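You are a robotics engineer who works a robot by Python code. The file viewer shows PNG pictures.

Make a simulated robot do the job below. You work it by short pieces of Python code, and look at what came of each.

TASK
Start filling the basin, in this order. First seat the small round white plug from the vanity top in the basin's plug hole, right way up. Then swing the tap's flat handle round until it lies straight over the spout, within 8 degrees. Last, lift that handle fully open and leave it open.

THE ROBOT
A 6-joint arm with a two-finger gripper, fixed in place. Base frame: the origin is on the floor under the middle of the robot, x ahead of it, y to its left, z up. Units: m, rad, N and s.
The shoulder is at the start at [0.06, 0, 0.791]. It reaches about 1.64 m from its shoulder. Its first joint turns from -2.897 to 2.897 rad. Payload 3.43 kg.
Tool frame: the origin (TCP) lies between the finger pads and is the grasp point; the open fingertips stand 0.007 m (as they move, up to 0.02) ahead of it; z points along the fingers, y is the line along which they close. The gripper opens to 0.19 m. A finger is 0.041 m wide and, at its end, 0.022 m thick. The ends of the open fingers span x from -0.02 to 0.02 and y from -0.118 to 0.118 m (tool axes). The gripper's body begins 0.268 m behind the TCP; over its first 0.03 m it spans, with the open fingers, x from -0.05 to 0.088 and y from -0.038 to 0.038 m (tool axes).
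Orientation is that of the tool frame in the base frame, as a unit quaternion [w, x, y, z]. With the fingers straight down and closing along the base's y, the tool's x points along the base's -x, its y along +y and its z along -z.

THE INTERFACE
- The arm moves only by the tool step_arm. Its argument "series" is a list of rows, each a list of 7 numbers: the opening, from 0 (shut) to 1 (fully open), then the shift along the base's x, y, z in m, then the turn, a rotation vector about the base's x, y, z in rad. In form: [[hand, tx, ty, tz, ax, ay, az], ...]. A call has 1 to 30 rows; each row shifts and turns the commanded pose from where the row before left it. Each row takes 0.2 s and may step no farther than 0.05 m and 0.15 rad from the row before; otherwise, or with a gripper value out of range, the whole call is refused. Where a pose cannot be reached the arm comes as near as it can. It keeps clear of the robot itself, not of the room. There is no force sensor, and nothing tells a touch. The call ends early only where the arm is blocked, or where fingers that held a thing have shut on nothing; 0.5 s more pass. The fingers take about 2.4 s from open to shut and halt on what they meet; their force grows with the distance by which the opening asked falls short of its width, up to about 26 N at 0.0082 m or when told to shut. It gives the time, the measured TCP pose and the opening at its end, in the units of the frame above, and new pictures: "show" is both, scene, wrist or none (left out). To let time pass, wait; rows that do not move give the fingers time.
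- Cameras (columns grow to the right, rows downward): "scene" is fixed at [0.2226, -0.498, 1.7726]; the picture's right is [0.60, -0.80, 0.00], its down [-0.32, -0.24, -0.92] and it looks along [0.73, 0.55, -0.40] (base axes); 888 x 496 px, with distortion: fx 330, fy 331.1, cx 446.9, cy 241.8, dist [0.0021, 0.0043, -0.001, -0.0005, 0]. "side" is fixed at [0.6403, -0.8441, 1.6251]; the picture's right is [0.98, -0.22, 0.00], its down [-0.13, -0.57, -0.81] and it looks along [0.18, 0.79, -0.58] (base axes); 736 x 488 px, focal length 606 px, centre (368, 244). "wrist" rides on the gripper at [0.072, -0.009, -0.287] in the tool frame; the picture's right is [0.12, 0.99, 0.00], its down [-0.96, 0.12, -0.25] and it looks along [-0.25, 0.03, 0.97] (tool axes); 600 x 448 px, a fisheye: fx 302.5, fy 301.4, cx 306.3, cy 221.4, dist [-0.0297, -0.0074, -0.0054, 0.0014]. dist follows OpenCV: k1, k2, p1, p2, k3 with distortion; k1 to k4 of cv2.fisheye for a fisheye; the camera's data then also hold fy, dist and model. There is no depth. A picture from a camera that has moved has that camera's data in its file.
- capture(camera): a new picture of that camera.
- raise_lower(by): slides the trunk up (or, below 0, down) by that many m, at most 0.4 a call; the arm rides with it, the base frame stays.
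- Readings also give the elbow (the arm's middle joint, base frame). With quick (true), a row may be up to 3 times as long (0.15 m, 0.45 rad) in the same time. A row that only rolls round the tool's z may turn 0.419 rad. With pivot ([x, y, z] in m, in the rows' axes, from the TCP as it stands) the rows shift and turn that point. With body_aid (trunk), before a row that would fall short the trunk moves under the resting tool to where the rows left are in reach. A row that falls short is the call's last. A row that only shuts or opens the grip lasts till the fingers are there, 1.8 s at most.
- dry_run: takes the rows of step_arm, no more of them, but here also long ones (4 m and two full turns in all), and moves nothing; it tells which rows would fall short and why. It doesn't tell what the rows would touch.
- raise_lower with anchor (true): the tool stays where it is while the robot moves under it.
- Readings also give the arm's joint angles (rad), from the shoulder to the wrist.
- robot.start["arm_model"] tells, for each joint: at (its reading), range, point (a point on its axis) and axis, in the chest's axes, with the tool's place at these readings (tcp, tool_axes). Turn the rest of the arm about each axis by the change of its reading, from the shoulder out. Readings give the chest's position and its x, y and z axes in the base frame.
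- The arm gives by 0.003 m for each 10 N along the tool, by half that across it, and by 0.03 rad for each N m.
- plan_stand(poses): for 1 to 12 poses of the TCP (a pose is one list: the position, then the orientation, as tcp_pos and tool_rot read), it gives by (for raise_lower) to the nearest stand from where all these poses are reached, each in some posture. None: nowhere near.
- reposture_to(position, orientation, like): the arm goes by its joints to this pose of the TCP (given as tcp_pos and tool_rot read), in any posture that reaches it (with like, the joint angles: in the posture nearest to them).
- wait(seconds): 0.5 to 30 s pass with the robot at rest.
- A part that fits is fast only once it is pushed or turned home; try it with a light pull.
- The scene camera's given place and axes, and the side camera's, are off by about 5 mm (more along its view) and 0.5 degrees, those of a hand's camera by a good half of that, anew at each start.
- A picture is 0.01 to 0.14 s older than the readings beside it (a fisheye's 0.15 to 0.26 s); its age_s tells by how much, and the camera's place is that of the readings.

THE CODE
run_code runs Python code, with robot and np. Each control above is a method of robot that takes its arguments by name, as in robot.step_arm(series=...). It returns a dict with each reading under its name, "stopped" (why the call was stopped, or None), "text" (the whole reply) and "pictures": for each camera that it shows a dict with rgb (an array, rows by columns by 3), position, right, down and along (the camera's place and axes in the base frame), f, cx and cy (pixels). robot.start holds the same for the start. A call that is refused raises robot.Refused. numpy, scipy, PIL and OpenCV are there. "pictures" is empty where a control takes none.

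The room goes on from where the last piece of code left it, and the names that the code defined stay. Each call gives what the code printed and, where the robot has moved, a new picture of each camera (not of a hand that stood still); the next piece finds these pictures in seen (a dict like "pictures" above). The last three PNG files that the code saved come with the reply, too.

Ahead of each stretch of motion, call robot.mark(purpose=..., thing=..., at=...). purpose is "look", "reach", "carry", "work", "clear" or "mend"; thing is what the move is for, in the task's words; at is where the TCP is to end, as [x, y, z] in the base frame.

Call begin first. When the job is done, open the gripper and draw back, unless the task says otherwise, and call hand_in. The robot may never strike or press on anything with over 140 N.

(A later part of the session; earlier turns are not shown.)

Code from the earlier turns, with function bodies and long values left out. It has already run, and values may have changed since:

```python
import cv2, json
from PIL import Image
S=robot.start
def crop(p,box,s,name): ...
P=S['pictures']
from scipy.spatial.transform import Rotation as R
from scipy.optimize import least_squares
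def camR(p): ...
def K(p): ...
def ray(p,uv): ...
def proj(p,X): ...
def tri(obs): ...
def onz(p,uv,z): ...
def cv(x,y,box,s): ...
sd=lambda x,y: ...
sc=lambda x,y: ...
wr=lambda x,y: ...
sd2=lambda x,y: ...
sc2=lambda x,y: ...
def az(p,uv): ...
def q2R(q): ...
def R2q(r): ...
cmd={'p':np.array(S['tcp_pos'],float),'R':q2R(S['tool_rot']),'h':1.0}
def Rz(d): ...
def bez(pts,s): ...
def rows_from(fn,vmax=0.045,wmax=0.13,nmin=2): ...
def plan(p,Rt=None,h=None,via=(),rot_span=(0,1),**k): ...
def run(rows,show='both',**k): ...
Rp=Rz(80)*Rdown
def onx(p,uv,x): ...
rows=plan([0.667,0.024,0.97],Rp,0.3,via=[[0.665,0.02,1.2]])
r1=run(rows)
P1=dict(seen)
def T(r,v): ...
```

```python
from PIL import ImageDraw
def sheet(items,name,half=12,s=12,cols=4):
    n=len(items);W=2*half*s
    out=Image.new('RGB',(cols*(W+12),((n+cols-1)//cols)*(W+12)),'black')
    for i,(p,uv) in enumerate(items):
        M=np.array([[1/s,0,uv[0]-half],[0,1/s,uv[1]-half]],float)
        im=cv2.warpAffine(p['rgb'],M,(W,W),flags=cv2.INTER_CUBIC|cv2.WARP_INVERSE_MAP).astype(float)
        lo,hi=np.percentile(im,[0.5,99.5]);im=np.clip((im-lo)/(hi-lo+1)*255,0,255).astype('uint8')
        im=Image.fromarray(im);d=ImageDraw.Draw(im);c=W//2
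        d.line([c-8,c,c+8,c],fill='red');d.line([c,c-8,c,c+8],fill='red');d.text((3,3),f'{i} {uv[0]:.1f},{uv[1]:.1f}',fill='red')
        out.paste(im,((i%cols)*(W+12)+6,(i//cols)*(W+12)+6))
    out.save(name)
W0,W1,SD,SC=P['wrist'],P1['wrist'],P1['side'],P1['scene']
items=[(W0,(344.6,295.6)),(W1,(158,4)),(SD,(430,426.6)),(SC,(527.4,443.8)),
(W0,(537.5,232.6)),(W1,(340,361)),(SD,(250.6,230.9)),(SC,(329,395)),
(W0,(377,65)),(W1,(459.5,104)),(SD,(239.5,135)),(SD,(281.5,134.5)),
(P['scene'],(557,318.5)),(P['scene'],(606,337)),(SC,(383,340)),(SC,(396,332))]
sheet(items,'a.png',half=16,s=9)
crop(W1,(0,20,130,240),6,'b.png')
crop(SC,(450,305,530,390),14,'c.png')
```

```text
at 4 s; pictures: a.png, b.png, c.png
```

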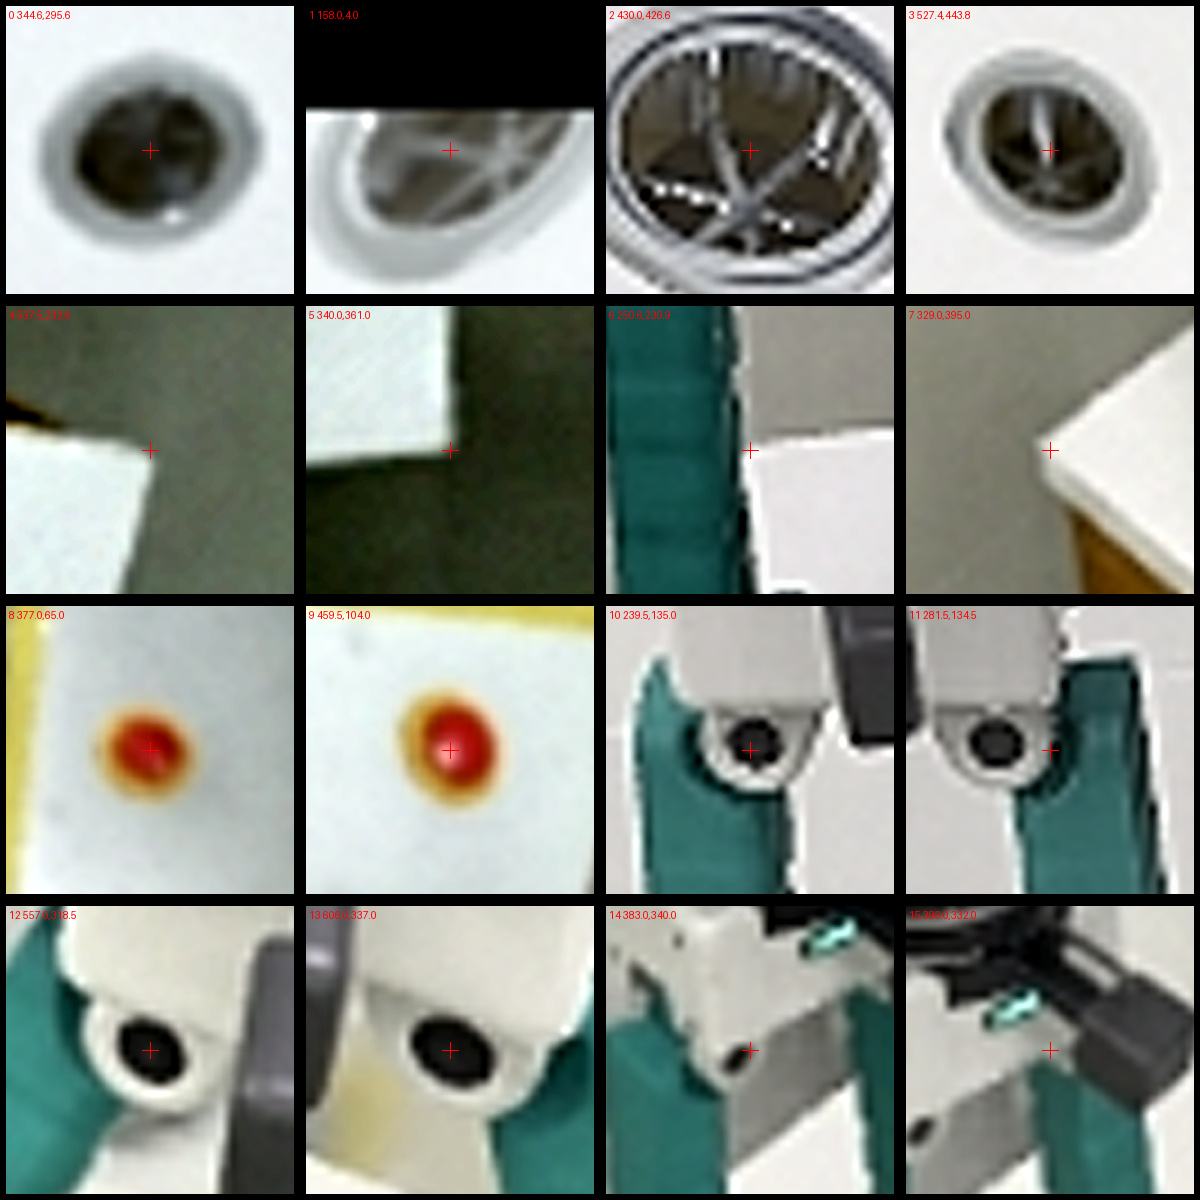

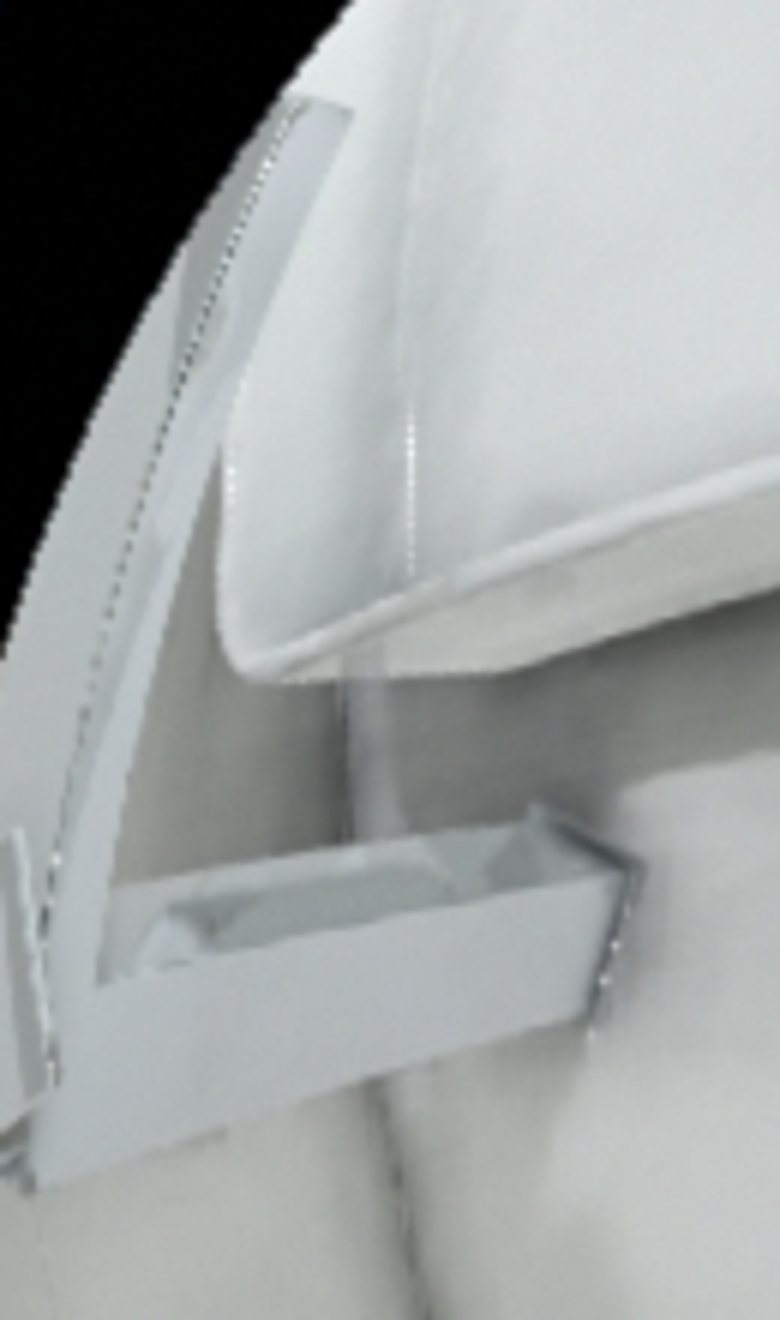

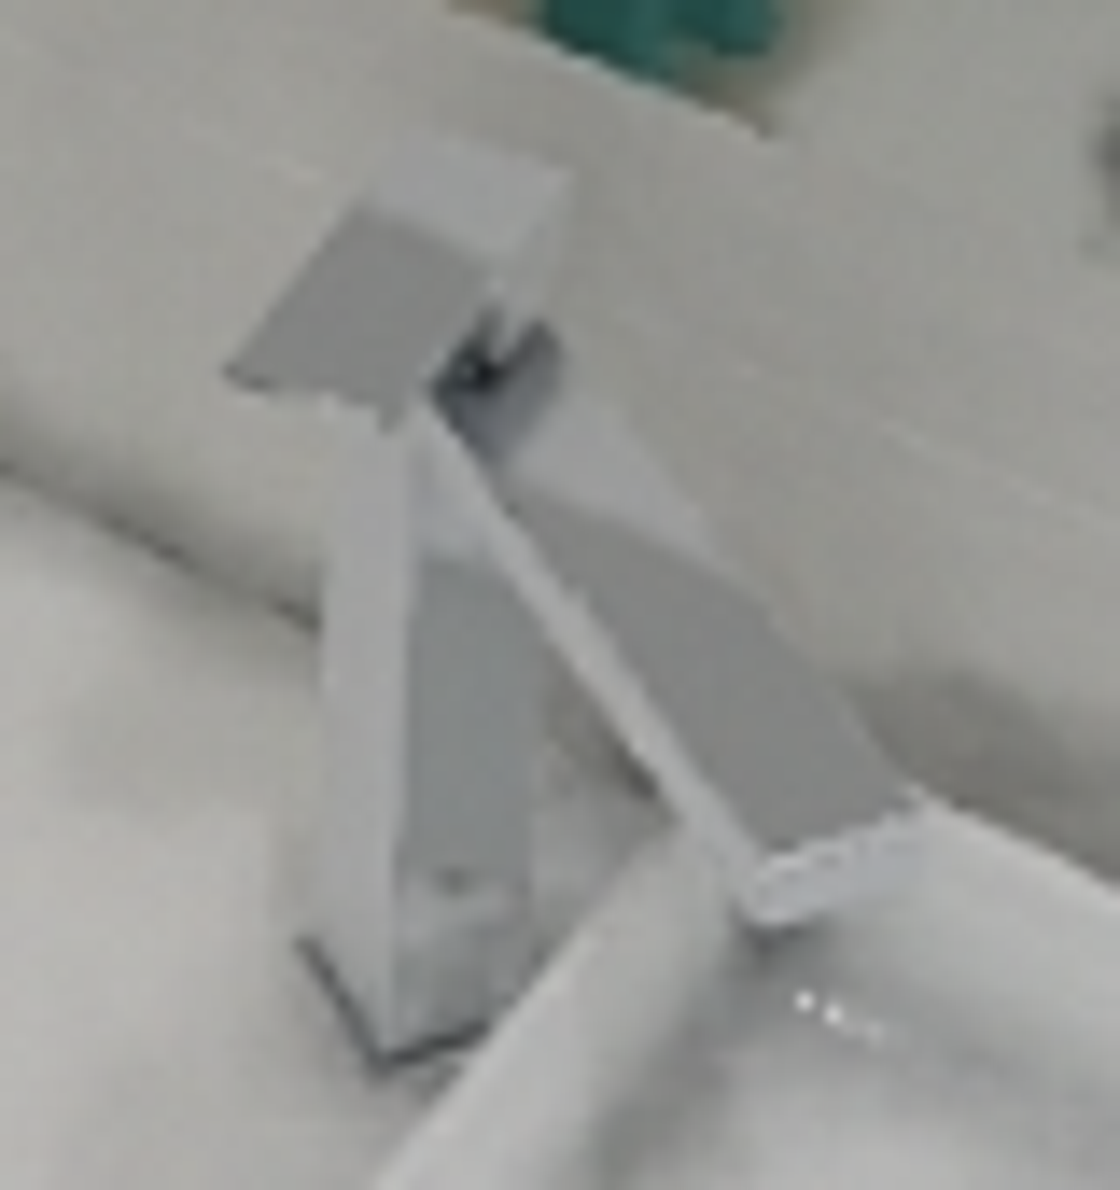

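```python
print(q2R(r1['tool_rot']).inv().apply(W1['position']-r1['tcp_pos']), q2R(S['tool_rot']).inv().apply(W0['position']-S['tcp_pos']))
print(r1['pictures']['wrist']['position'])
def kind(p): return {'fisheye':2,'radial':0,None:1}[p.get('model')]
def corr(p,x):
    k=kind(p);d=x[6*k:6*k+6];M=camR(p);q={a:b for a,b in p.items()}
    q['position']=p['position']+M@d[:3];M2=M@R.from_rotvec(d[3:]).as_matrix()
    q['right'],q['down'],q['along']=M2.T;return q
w1=lambda x,y:(W1,cv(x,y,(240,170),9)); s1=lambda x,y:(SD,cv(x,y,(225,235),11)); c1=lambda x,y:(SC,cv(x,y,(360,380),14))
w1b=lambda x,y:(W1,cv(x,y,(0,20),6))
WP={ # name: [(cam,uv,sigma)]
'drain':[(W0,(344.6,295.8),.4),(SD,(430,426.7),.4),(SC,(527.6,443.7),.4)],
'corner':[(W0,(538.2,232.6),.7),(W1,(340.4,361.2),.5),(SD,(250.5,230.7),.5),(SC,(327.8,394.3),.7)],
'button':[(W0,(377,65.1),.5),(W1,(460.4,103.8),.5)],
'disc':[(*w1(575,305),.5),(*s1(620,772),.5),(*c1(505,700),.5),(*wr(892,194),.6)],
'knob':[(*w1(572,330),.8),(*s1(607,694),.5),(*c1(492,640),.7),(*wr(901,200),1)],
'spoutL':[(*sd2(295,985),.7),(*sc2(752,870),.8),(*wr(598,650),1),(*w1b(298,97),1.5)],
'spoutR':[(*sd2(555,1042),.7),(*sc2(915,800),.8),(*wr(553,698),1)],
'spoutLb':[(*sd2(285,1075),.7),(*w1b(355,110),.7),(*sc2(752,928),1)],
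'base':[(*sc2(380,1072),.8),(*w1b(645,868),.8)],
'htipN':[(*sd2(293,372),.7),(*sc2(390,425),.8),(*w1b(17,830),1)],
'htipF':[(*sd2(180,247),.7),(*sc2(222,375),.8),(*w1b(55,1092),1.5)],
}
# tool points: name:(prior, sigma, [(reading, sign_y, cam, uv, sigma)])
TP={
'screw':([0.03,0.03,-0.25],[.03,.03,.03],[(S,1,P['scene'],(557.2,318.5),.7),(S,-1,P['scene'],(606.3,337.2),.7),(r1,1,SD,(239.9,134.2),.5),(r1,-1,SD,(275.6,133.7),.5),(r1,1,SC,(381.5,340.9),.5)]),
'tip57':([0.0105,0.0395,0.009],[.002,.003,.003],[(r1,1,*s1(285,425),1),(r1,-1,*s1(790,415),1),(r1,1,*c1(330,595),1),(r1,-1,*c1(675,355),1),(r1,1,*w1(985,350),1),(r1,-1,*w1(255,265),1)]),
}
def BA(verbose=True):
    wn=list(WP);tn=list(TP)
    x0=np.r_[np.zeros(18),np.ravel([tri([(o[0],o[1]) for o in WP[n]])[0] for n in wn]),np.ravel([TP[n][0] for n in tn])]
    sig=np.array([.004,.004,.007,.007,.007,.007]*2+[.002,.002,.003,.004,.004,.004])
    def res(x,show=False):
        out=[x[:18]/sig];cache={}
        def C(p):
            if id(p) not in cache: cache[id(p)]=corr(p,x)
            return cache[id(p)]
        for i,n in enumerate(wn):
            X=x[18+3*i:21+3*i];e=[proj(C(p),X)[0]-uv for p,uv,s in WP[n]]
            out+=[a/o[2] for a,o in zip(e,WP[n])]
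            if show: print(n,X,'sd',SDV[18+3*i:21+3*i],np.round(e,1).tolist())
        for i,n in enumerate(tn):
            j=18+3*len(wn)+3*i;X=x[j:j+3];out.append((X-TP[n][0])/TP[n][1])
            e=[proj(C(p),T(r,X*[1,sg,1]))[0]-uv for r,sg,p,uv,s in TP[n][2]]
            out+=[a/o[4] for a,o in zip(e,TP[n][2])]
            if show: print(n,X,np.round(e,1).tolist())
        return np.concatenate(out)
    sol=least_squares(res,x0,x_scale=0.01)
    SDV=np.sqrt(np.diag(np.linalg.inv(sol.jac.T@sol.jac)))
    if verbose: print(sol.x[:18].reshape(3,6),sol.cost);res(sol.x,True)
    return sol.x[:18],{n:sol.x[18+3*i:21+3*i] for i,n in enumerate(wn+tn)}
XC,PT=BA()
```

```text
[ 0.0719 -0.0093 -0.2894] [ 0.0724 -0.0099 -0.2883]
[ 0.6638 -0.0492  1.2591]
[[ 0.0013  0.0005  0.0026 -0.0046 -0.0002 -0.0023]
 [ 0.0066  0.0024 -0.0059  0.005  -0.0006 -0.0026]
 [ 0.0004 -0.0001  0.0001 -0.006  -0.0011  0.001 ]] 18.899594074584147
drain [ 0.8613 -0.306   0.8803] sd [0.0019 0.0016 0.0039] [[0.0, -0.3], [0.1, -0.0], [0.1, -0.2]]
corner [0.6288 0.2983 0.8674] sd [0.001  0.0038 0.0044] [[0.0, -0.8], [-0.8, -0.2], [-0.8, -0.3], [0.0, 0.2]]
button [ 0.107  -0.1911  0.286 ] sd [0.0037 0.0019 0.0094] [[-0.8, 0.8], [0.7, 0.5]]
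disc [0.6717 0.0261 0.8726] sd [0.0008 0.0014 0.0029] [[-0.1, -0.1], [0.1, -0.0], [-0.1, -0.1], [-0.0, -0.4]]
knob [0.6713 0.0264 0.8899] sd [0.0009 0.0016 0.003 ] [[0.5, -0.0], [0.3, -0.0], [0.3, 0.2], [0.9, -0.1]]
spoutL [ 0.8962 -0.1965  1.0716] sd [0.0017 0.0017 0.0025] [[-0.2, 0.5], [0.4, -0.3], [1.2, 1.0], [0.0, -0.1]]
spoutR [ 0.9301 -0.2153  1.0712] sd [0.0025 0.0027 0.0035] [[0.1, -0.2], [0.2, 0.8], [0.4, 0.2]]
spoutLb [ 0.896  -0.1969  1.0557] sd [0.0016 0.0015 0.0023] [[-0.1, 0.0], [-0.0, 0.0], [0.1, -0.1]]
base [ 0.9838 -0.0587  0.8512] sd [0.0057 0.002  0.0073] [[-0.5, 0.7], [-0.5, 0.0]]
htipN [ 0.9303 -0.0839  1.1035] sd [0.0018 0.0016 0.0024] [[0.1, -0.0], [-0.5, 0.4], [-0.2, -0.1]]
htipF [ 0.9239 -0.0436  1.1034] sd [0.0019 0.0019 0.0025] [[0.1, -0.1], [-0.5, -0.1], [0.2, -0.5]]
screw [ 0.0194  0.0267 -0.263 ] [[-0.1, 0.0], [0.1, -0.0], [0.1, -0.0], [0.0, 0.0], [0.1, -0.1]]
tip57 [0.0129 0.041  0.008 ] [[-0.1, 0.5], [0.4, 0.5], [0.2, -0.4], [-0.1, -0.6], [0.2, 0.3], [0.6, 0.5]]
at 4 s; pictures: none, as the robot has not moved
```

```python
robot.mark(purpose='reach',thing='small round white plug',at=[0.6716,0.0268,0.896])
rows=plan([0.6716,0.0268,0.896],Rp,0.24,via=[[0.6716,0.0268,0.94]],vmax=0.025)
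r2=run(rows,show='none')
P2={k:robot.capture(camera=k)['pictures'][k] for k in ('wrist','side','scene')}
crop(P2['wrist'],(250,170,370,270),9,'a.png')
crop(P2['side'],(240,265,325,335),12,'b.png')
crop(P2['scene'],(365,395,430,455),14,'c.png')
```

```text
clock: 5.0
tcp_pos: [0.6731, 0.0278, 0.8961]
tool_rot: [-0.003, -0.644, 0.765, 0.0]
gripper_width: 0.0454
joint angles: [-0.047, 0.119, 0.0, 1.892, -0.003, 1.133, -1.351]
elbow: [0.1937, 0.0045, 1.4879]
joints allow a turn about the tool's z of: [4.363, -1.571]
trunk travel left (down, up): [-0.166, 0.074]
chest position: [0.0002, 0.0003, 0.7925]
chest axes: [[1.0, 0.0, -0.0001], [0.0, 1.0, -0.0001], [0.0001, 0.0001, 1.0]]
cmd [0.6716 0.0268 0.896 ] err [0.0015 0.001  0.0001] rot err [-0.0039  0.0046  0.0032]
at 5 s; pictures: scene, wrist, side, a.png, b.png, c.png
```

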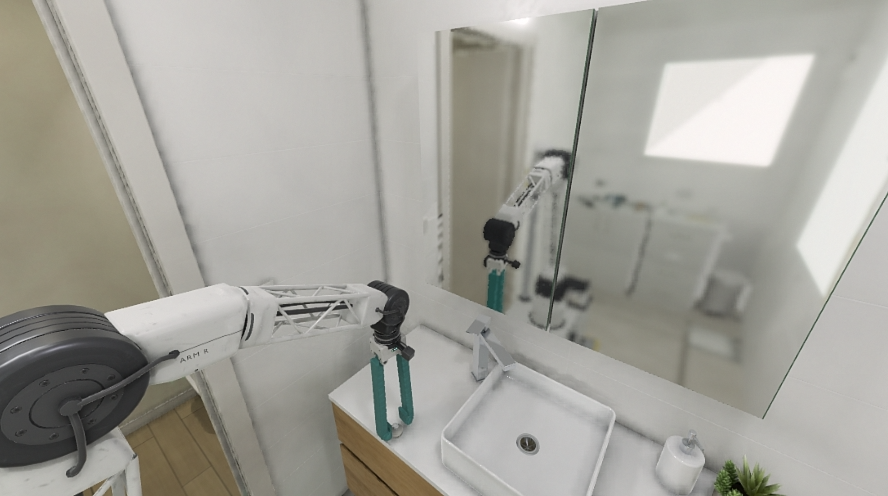

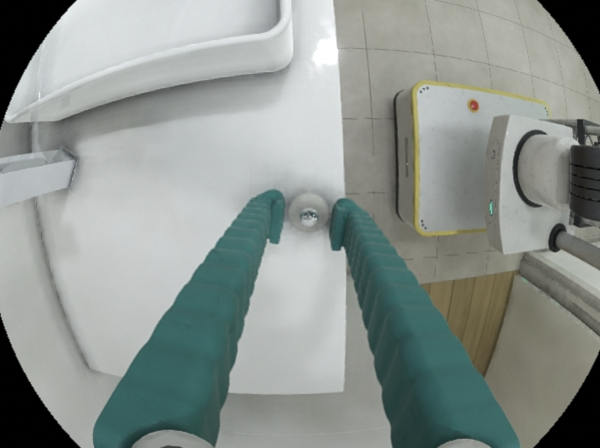

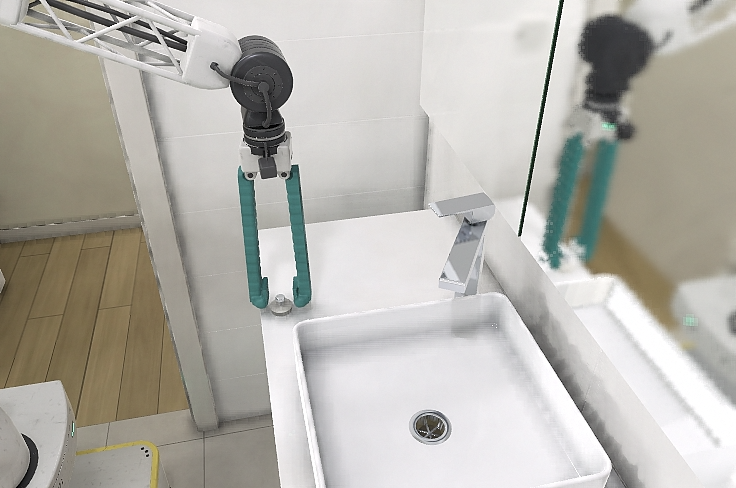

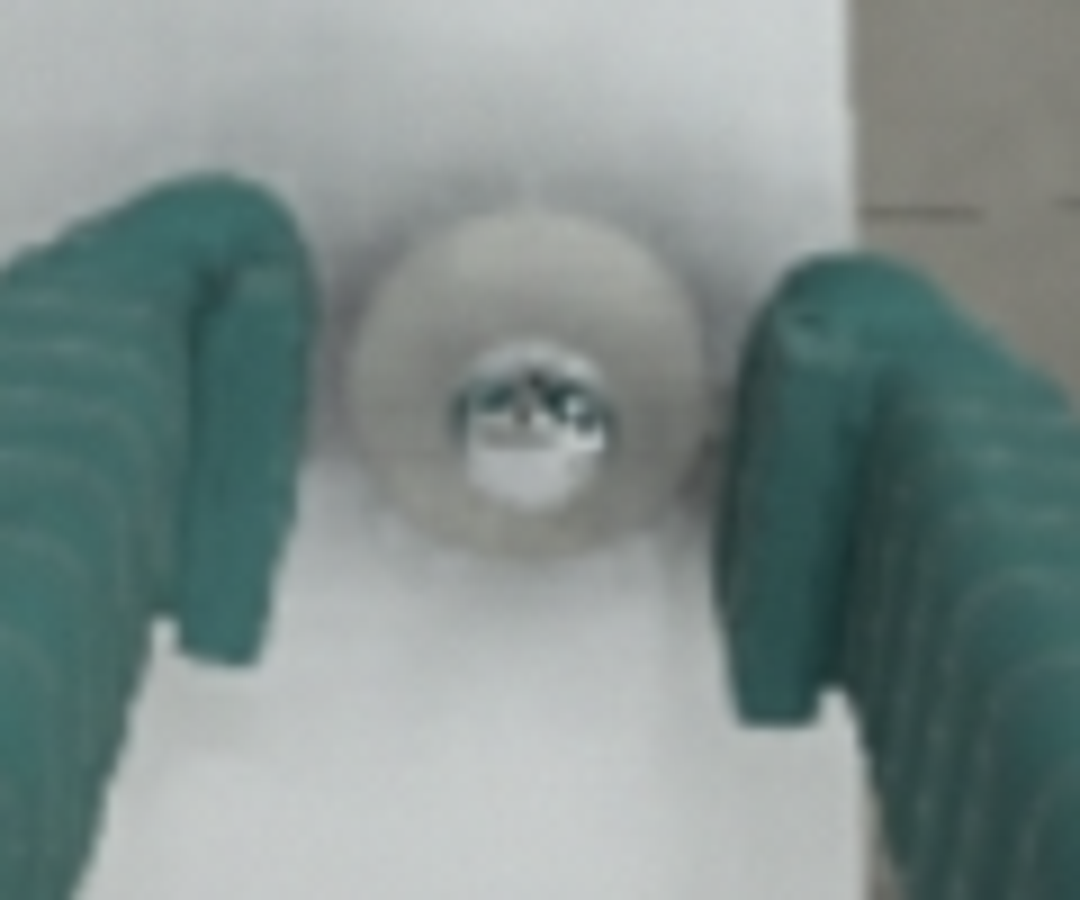

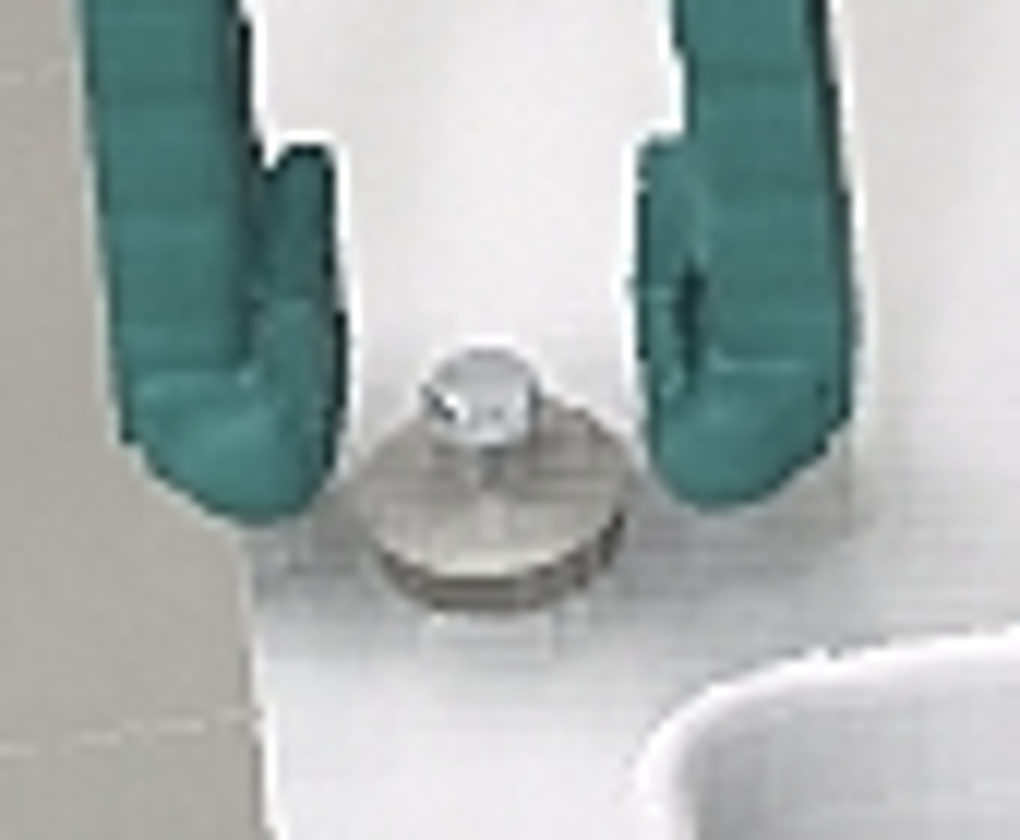

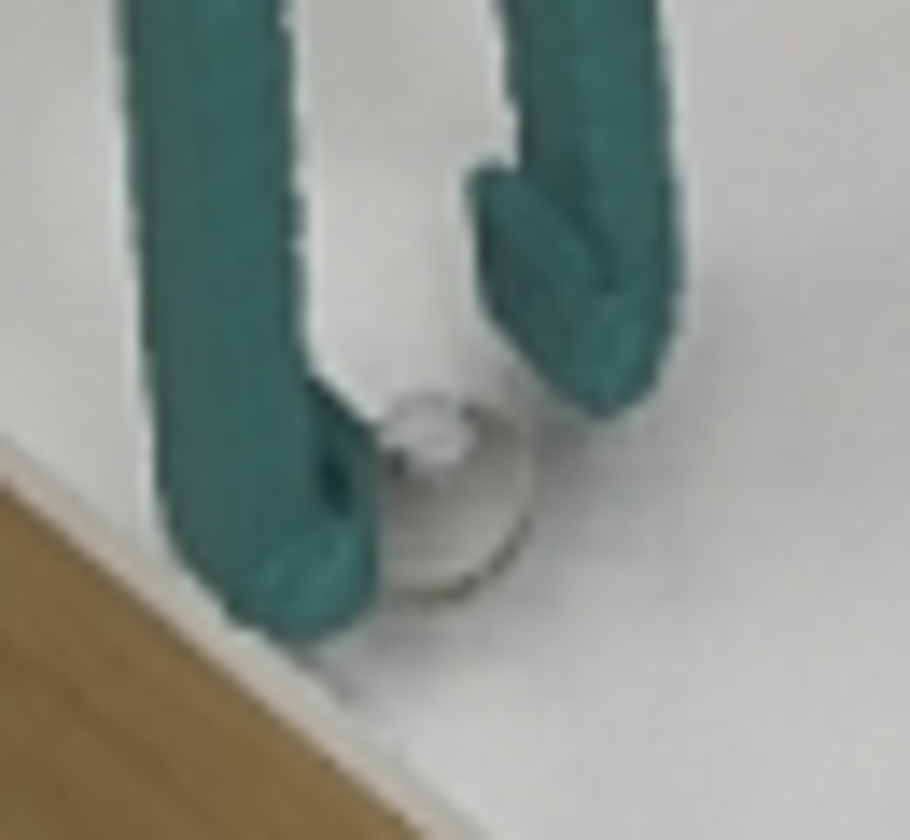

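```python
robot.mark(purpose='reach',thing='small round white plug',at=[0.671,0.0265,0.893])
r3=run([[0.17,-0.0007,-0.0003,-0.003,0,0,0],[0,0,0,0,0,0,0]],show='none')
def caps(): return {k:robot.capture(camera=k)['pictures'][k] for k in ('wrist','side','scene')}
P3=caps()
crop(P3['wrist'],(250,170,370,270),9,'a.png')
crop(P3['side'],(240,265,325,335),12,'b.png')
```

```text
clock: 6.4
tcp_pos: [0.6724, 0.0263, 0.8933]
tool_rot: [0.001, -0.644, 0.765, -0.001]
gripper_width: 0.0167
joint angles: [-0.045, 0.117, 0.0, 1.902, 0.0, 1.122, -1.354]
elbow: [0.1914, 0.0038, 1.4848]
joints allow a turn about the tool's z of: [4.363, -1.571]
trunk travel left (down, up): [-0.166, 0.074]
chest position: [0.0001, 0.0003, 0.7924]
chest axes: [[1.0, 0.0, 0.0], [0.0, 1.0, -0.0001], [0.0, 0.0001, 1.0]]
cmd [0.6709 0.0265 0.893 ] err [ 0.0015 -0.0002  0.0003] rot err [-0.0002 -0.0028  0.0032]
at 6 s; pictures: scene, wrist, side, a.png, b.png
```

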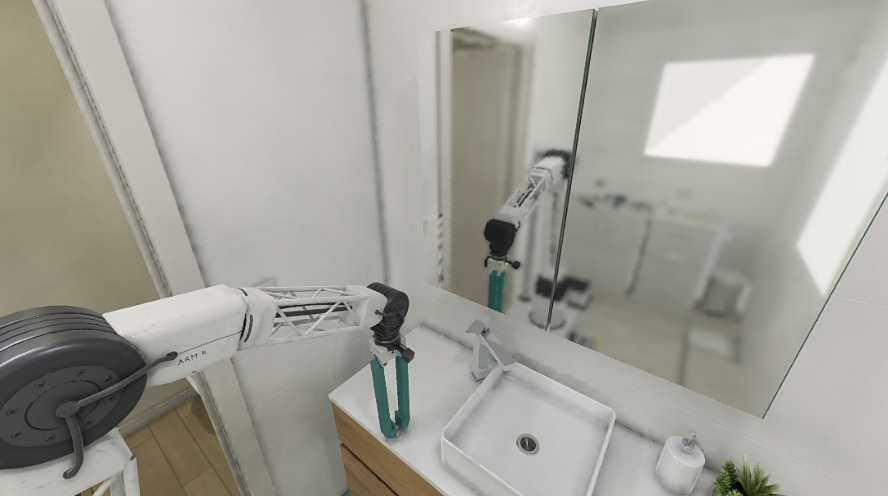

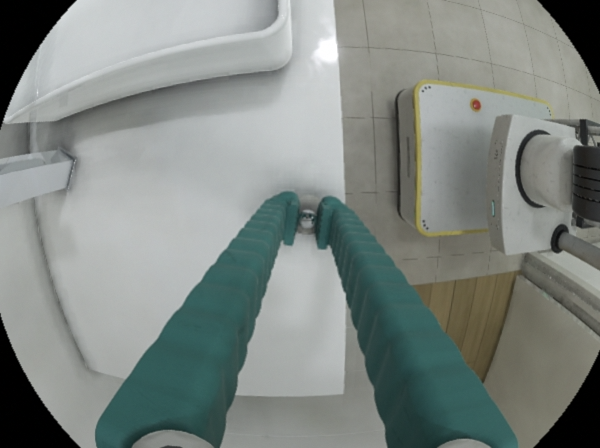

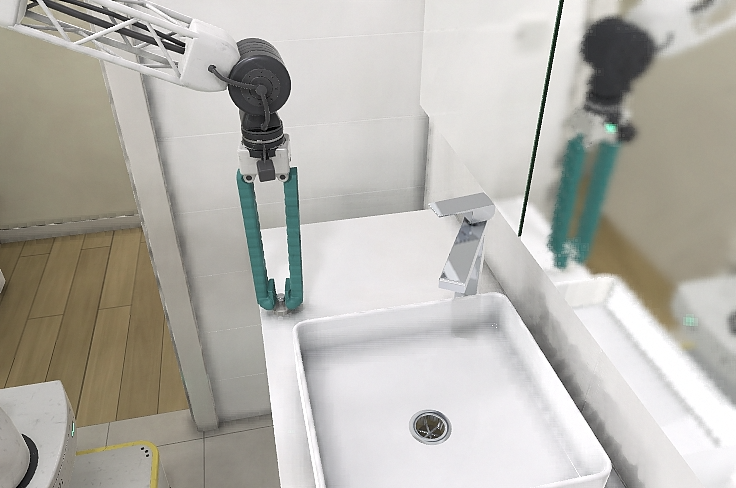

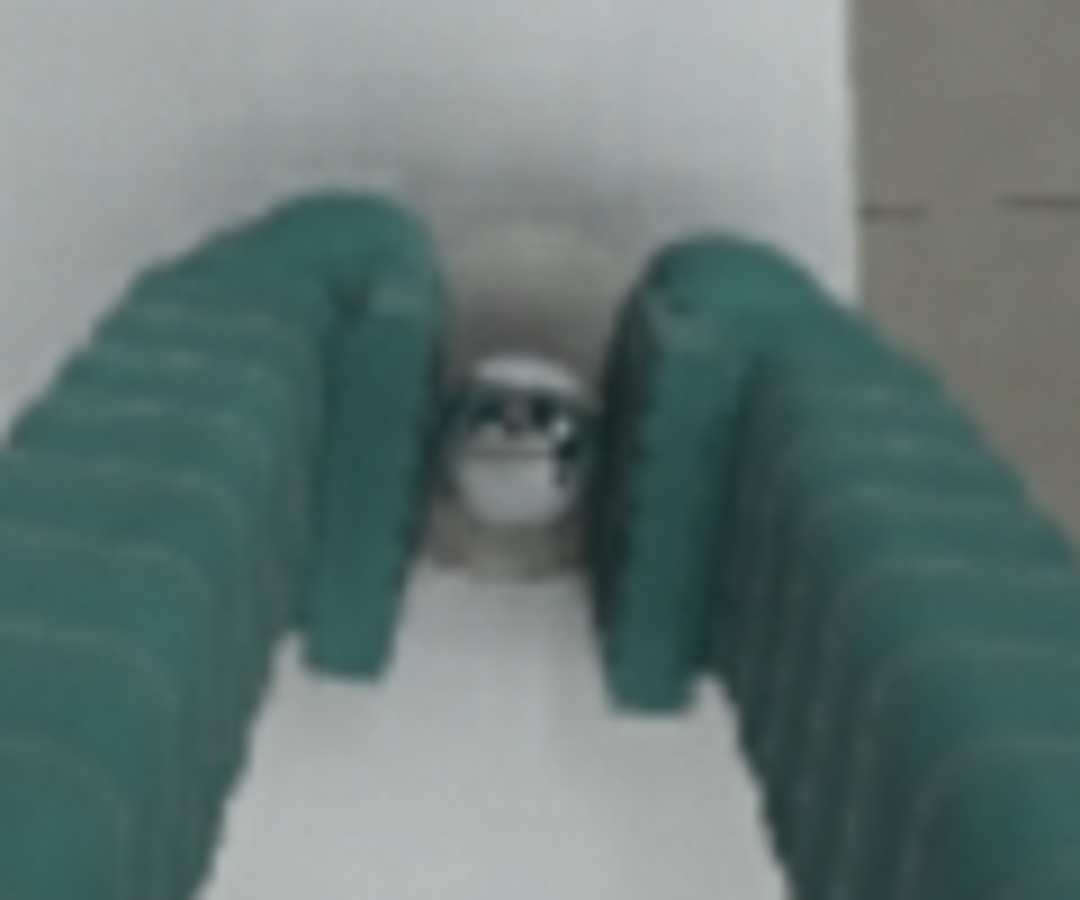

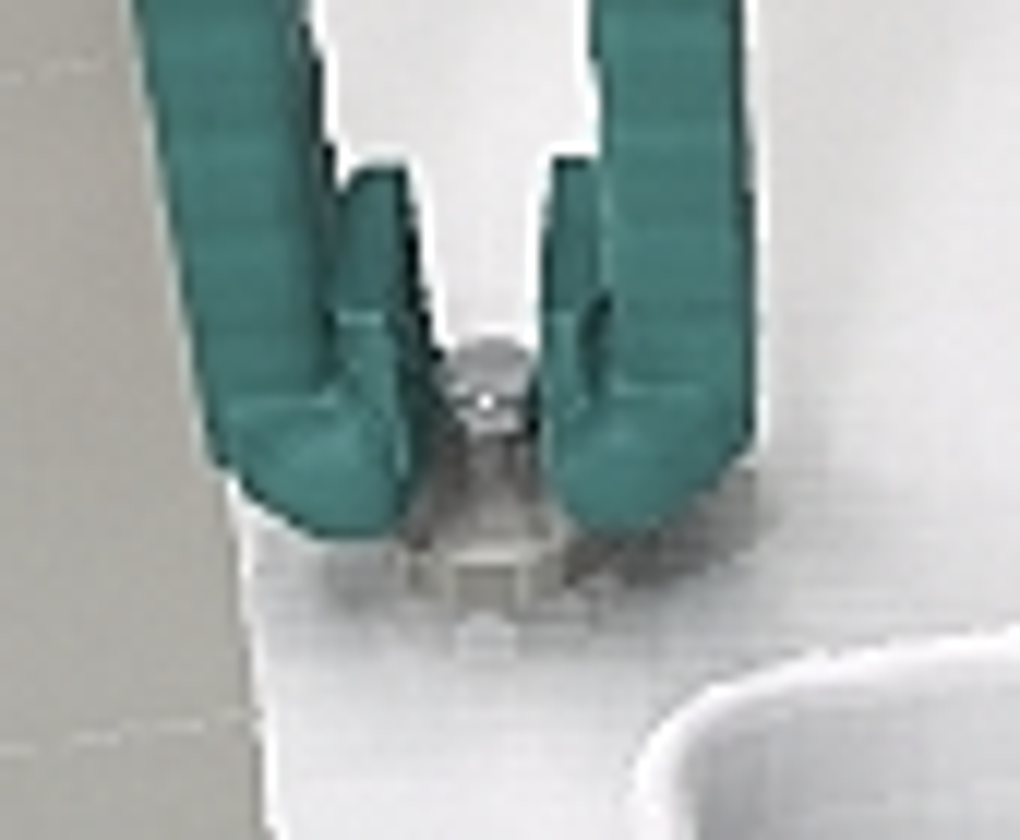

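```python
rows=plan([0.860,-0.306,0.94],Rp,0,via=[[0.671,0.0265,1.09],[0.70,-0.13,1.11],[0.85,-0.312,1.08]],vmax=0.04)
print(cmd['p']+np.cumsum(np.array(rows)[:,1:4],0))
d=robot.dry_run(series=rows);print(d['text'])
if 'every row' in d['text']:
    robot.mark(purpose='carry',thing='small round white plug',at=[0.861,-0.306,0.90])
    r4=run(rows,show='none');P4=caps()
    crop(P4['wrist'],(250,150,370,270),9,'a.png')
    crop(P4['side'],(380,350,490,460),10,'b.png')
    crop(P4['scene'],(495,400,565,465),14,'c.png')
```

```text
[[ 0.671   0.0263  0.9055]
 [ 0.6714  0.0242  0.9303]
 [ 0.6734  0.0161  0.9667]
 [ 0.6778  0.0009  1.0005]
 [ 0.6855 -0.0218  1.029 ]
 [ 0.6966 -0.0503  1.0504]
 [ 0.7105 -0.0821  1.0642]
 [ 0.7266 -0.115   1.0715]
 [ 0.7441 -0.148   1.0733]
 [ 0.7628 -0.1802  1.0704]
 [ 0.7823 -0.2112  1.0628]
 [ 0.8021 -0.2403  1.0504]
 [ 0.8216 -0.2666  1.0325]
 [ 0.8396 -0.2883  1.008 ]
 [ 0.8533 -0.3024  0.9764]
 [ 0.8587 -0.306   0.9524]
 [ 0.86   -0.306   0.94  ]]
every row is in reach
clock: 10.3
tcp_pos: [0.8596, -0.3057, 0.9415]
tool_rot: [0.001, -0.644, 0.765, -0.001]
gripper_width: 0.0167
joint angles: [0.365, 0.44, 0.0, 1.33, 0.0, 1.37, -1.765]
elbow: [0.3797, -0.1208, 1.4128]
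joints allow a turn about the tool's z of: [4.712, -1.222]
trunk travel left (down, up): [-0.166, 0.074]
chest position: [0.0001, 0.0002, 0.7925]
chest axes: [[1.0, 0.0, 0.0], [0.0, 1.0, 0.0], [0.0, 0.0, 1.0]]
cmd [ 0.86  -0.306  0.94 ] err [-0.0004  0.0003  0.0015] rot err [-0.0002 -0.0028  0.0032]
at 10 s; pictures: scene, wrist, side, a.png, b.png, c.png
```

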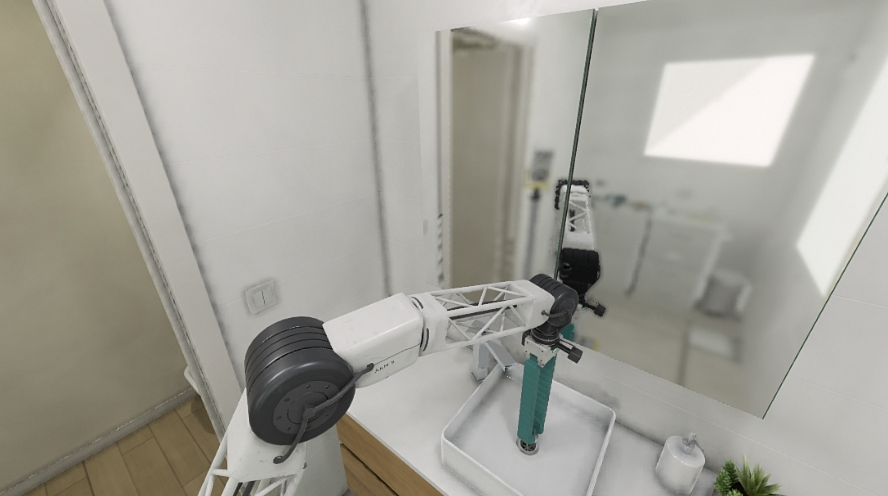

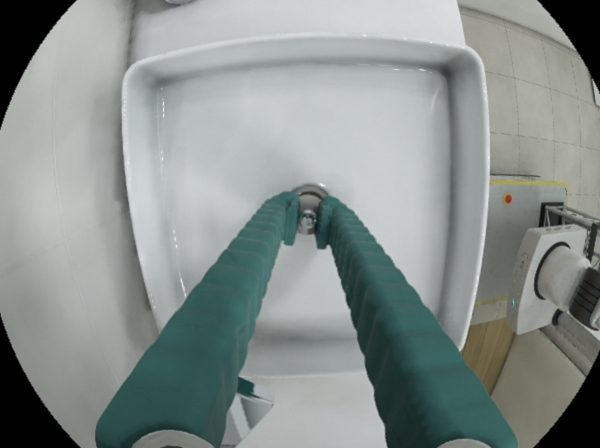

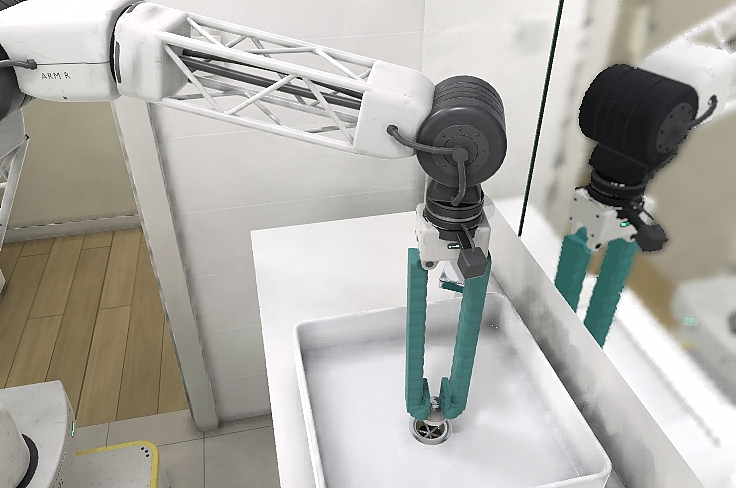

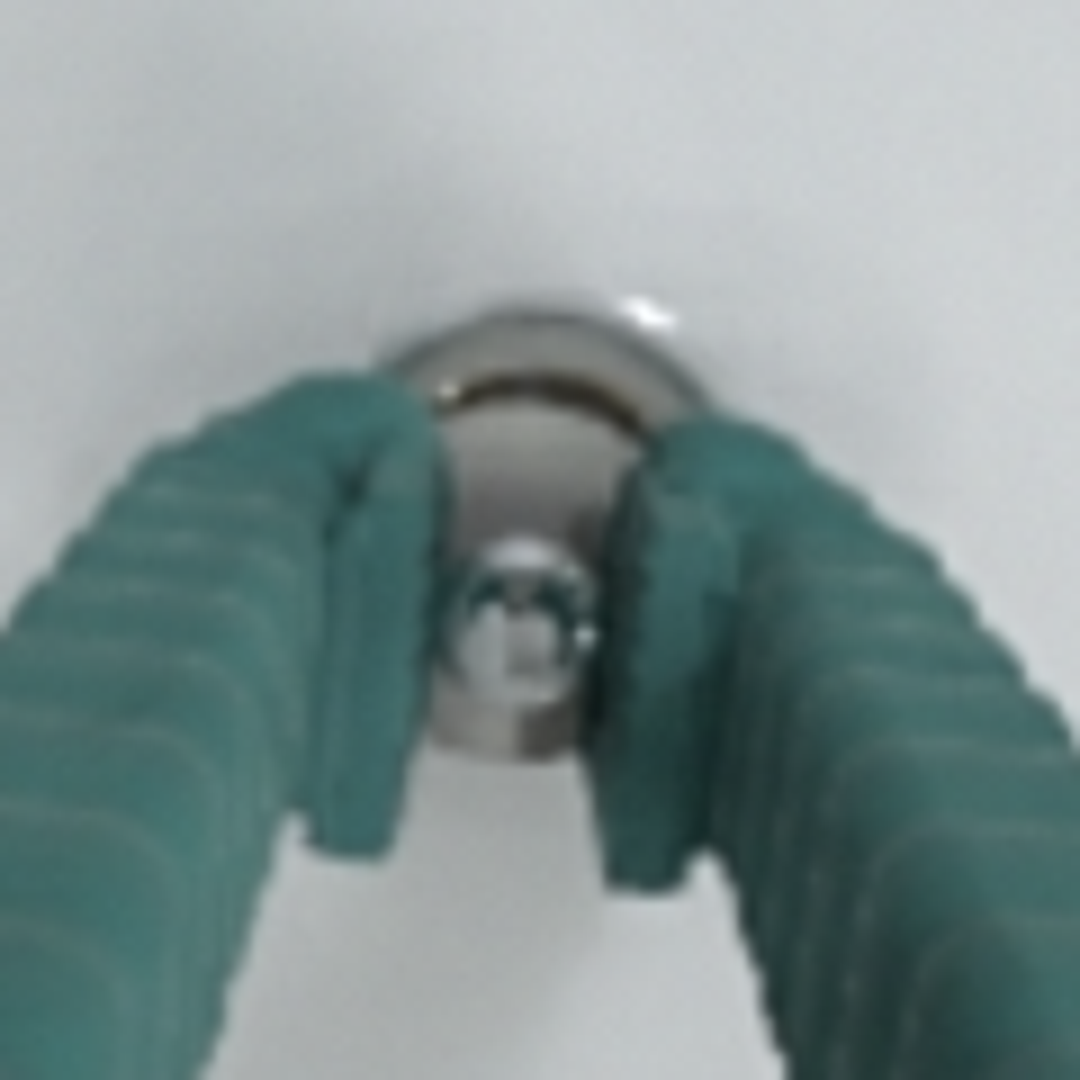

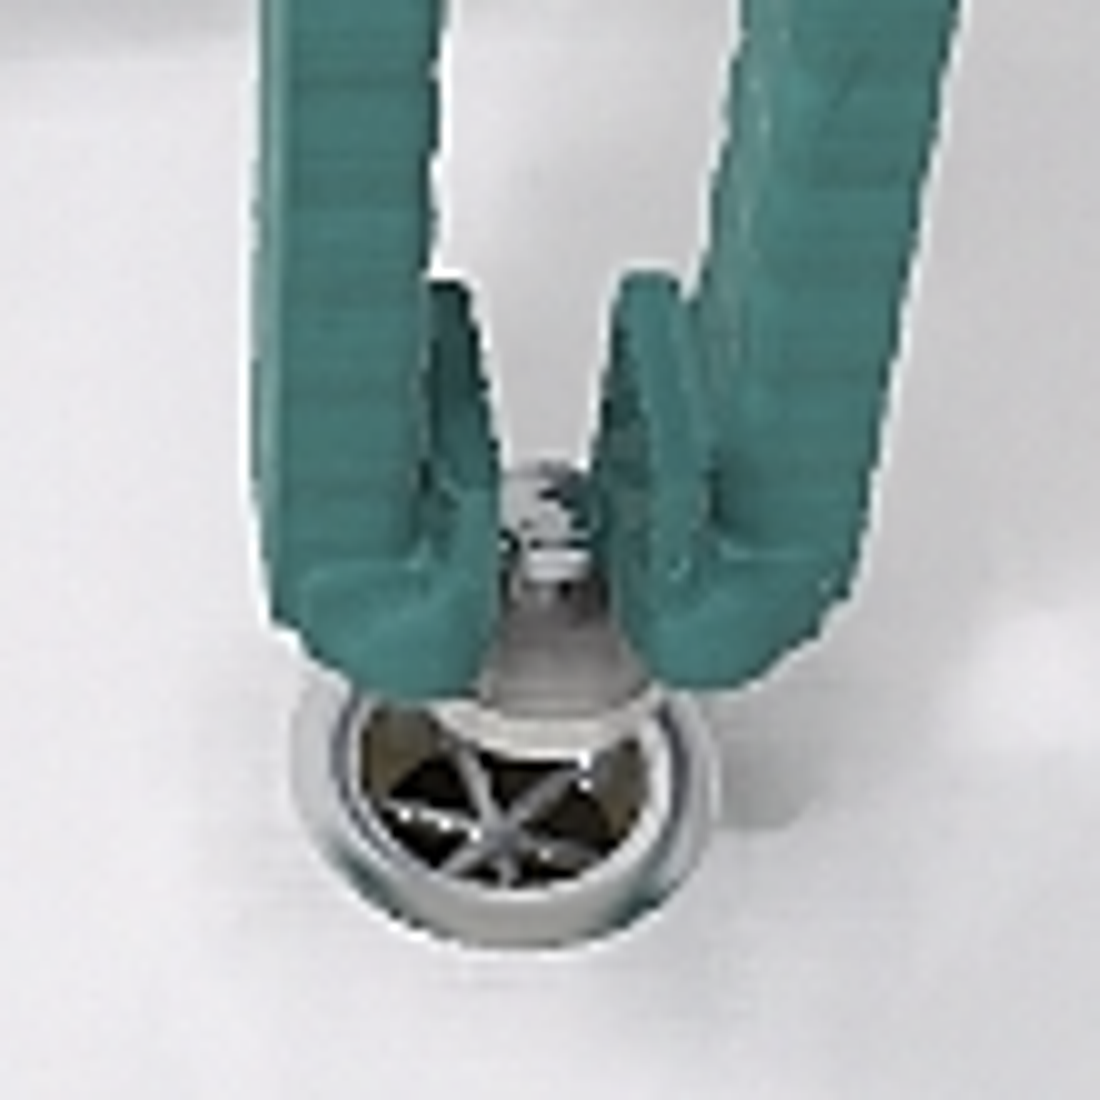

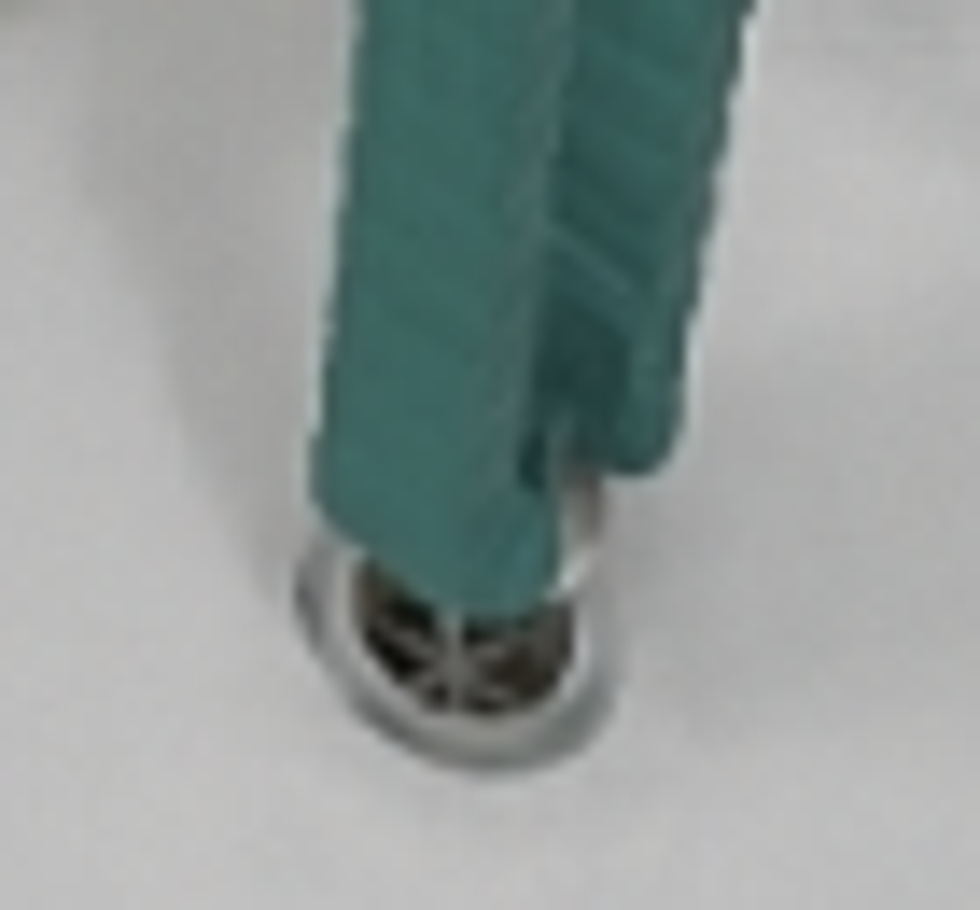

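```python
W2,W3,W4=P2['wrist'],P3['wrist'],P4['wrist']
WP['disc'].append((W2,cv(530,385,(250,170),9),.7));WP['knob'].append((W2,cv(532,425,(250,170),9),.7))
TP['knobT']=([0,0,0.002],[.005,.005,.005],[(r3,1,W3,cv(520,440,(250,170),9),.7),(r3,1,P3['side'],cv(487,388,(240,265),12),.7),(r4,1,W4,cv(520,620,(250,150),9),.7),(r4,1,P4['side'],cv(553,520,(380,350),10),.7)])
TP['screw'][2].append((r4,1,P4['side'],(429.3,264.0),1))
XC,PT=BA()
def overlay(p,curves,box,s,name):
    q=corr(p,XC);im=Image.fromarray(p['rgb']).crop(box);im=im.resize((im.width*s,im.height*s),Image.BICUBIC);d=ImageDraw.Draw(im)
    for X,col in curves:
        uv=(proj(q,X)-box[:2]+.5)*s-.5
        for u,v in uv: d.ellipse([u-1.2,v-1.2,u+1.2,v+1.2],fill=col)
    im.save(name)
def circ(c,r,n=60): a=np.linspace(0,2*np.pi,n,endpoint=False);return np.array(c)+r*np.c_[np.cos(a),np.sin(a),0*a]
kn=T(r4,PT['knobT']);print('knob',kn)
cur=[(circ(PT['drain'],.032),'red'),(circ(PT['drain'],.0215),'red'),(circ(kn-[0,0,.018],.021),'yellow'),(circ(kn,.009,20),'yellow')]
overlay(W4,cur,(270,170,350,250),13,'a.png');overlay(P4['side'],cur,(395,385,470,455),14,'b.png')
sheet([(P4['side'],(429.3,264.0)),(W2,(474,105.5)),(W4,(507.5,198.5))],'c.png')
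```

```text
[[ 0.0024  0.0025  0.0068 -0.0051 -0.0004 -0.0009]
 [ 0.0021  0.0006  0.0015  0.0032  0.0018 -0.0005]
 [ 0.0003 -0.0013  0.0007 -0.0061 -0.0001  0.0028]] 32.21435097860028
drain [ 0.857  -0.3067  0.8856] sd [0.0013 0.0015 0.003 ] [[0.2, -0.4], [0.1, -0.0], [0.2, -0.2]]
corner [0.629  0.2957 0.8688] sd [0.001  0.0036 0.004 ] [[-0.3, -0.7], [-0.8, -0.1], [-0.9, -0.3], [0.1, 0.2]]
button [ 0.1082 -0.1904  0.291 ] sd [0.0036 0.0018 0.0091] [[-0.8, 0.9], [0.8, 0.5]]
disc [0.6707 0.0244 0.8753] sd [0.0007 0.0011 0.0025] [[0.3, -0.1], [0.0, -0.0], [-0.2, -0.2], [-0.1, -0.3], [-0.7, 0.0]]
knob [0.6704 0.025  0.8922] sd [0.0007 0.0012 0.0026] [[0.9, 0.1], [0.2, 0.0], [0.1, 0.1], [0.8, -0.0], [-0.4, -0.1]]
spoutL [ 0.8931 -0.1968  1.0728] sd [0.0012 0.0016 0.0023] [[0.1, 0.5], [0.1, -0.3], [1.7, 0.6], [0.0, -0.7]]
spoutR [ 0.9254 -0.2172  1.0741] sd [0.0019 0.0026 0.0032] [[0.2, -0.2], [0.3, 0.8], [0.5, -0.0]]
spoutLb [ 0.8928 -0.1966  1.0568] sd [0.0011 0.0015 0.0021] [[0.1, -0.0], [0.1, -0.0], [-0.3, -0.1]]
base [ 0.9808 -0.0601  0.8531] sd [0.0055 0.0019 0.0071] [[-0.5, 0.8], [-0.5, 0.0]]
htipN [ 0.9271 -0.085   1.104 ] sd [0.0014 0.0015 0.0022] [[0.2, -0.0], [-0.8, 0.5], [-0.2, -0.2]]
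htipF [ 0.9208 -0.0452  1.1041] sd [0.0015 0.0018 0.0024] [[0.2, -0.1], [-0.7, -0.0], [0.2, -0.6]]
screw [ 0.0224  0.0262 -0.2634] [[-0.1, 0.1], [0.1, -0.0], [0.2, -0.0], [-0.1, 0.0], [0.4, -0.0], [-1.2, -0.3]]
tip57 [0.0141 0.0407 0.0068] [[0.2, 0.8], [0.8, 0.7], [0.2, -0.4], [-0.2, -0.7], [0.2, 0.5], [0.6, 0.8]]
knobT [ 0.0031  0.0001 -0.0017] [[-0.7, -1.6], [0.5, 0.1], [0.6, 1.6], [-0.6, 0.0]]
knob [ 0.8589 -0.3087  0.9432]
at 10 s; pictures: a.png, b.png, c.png
```

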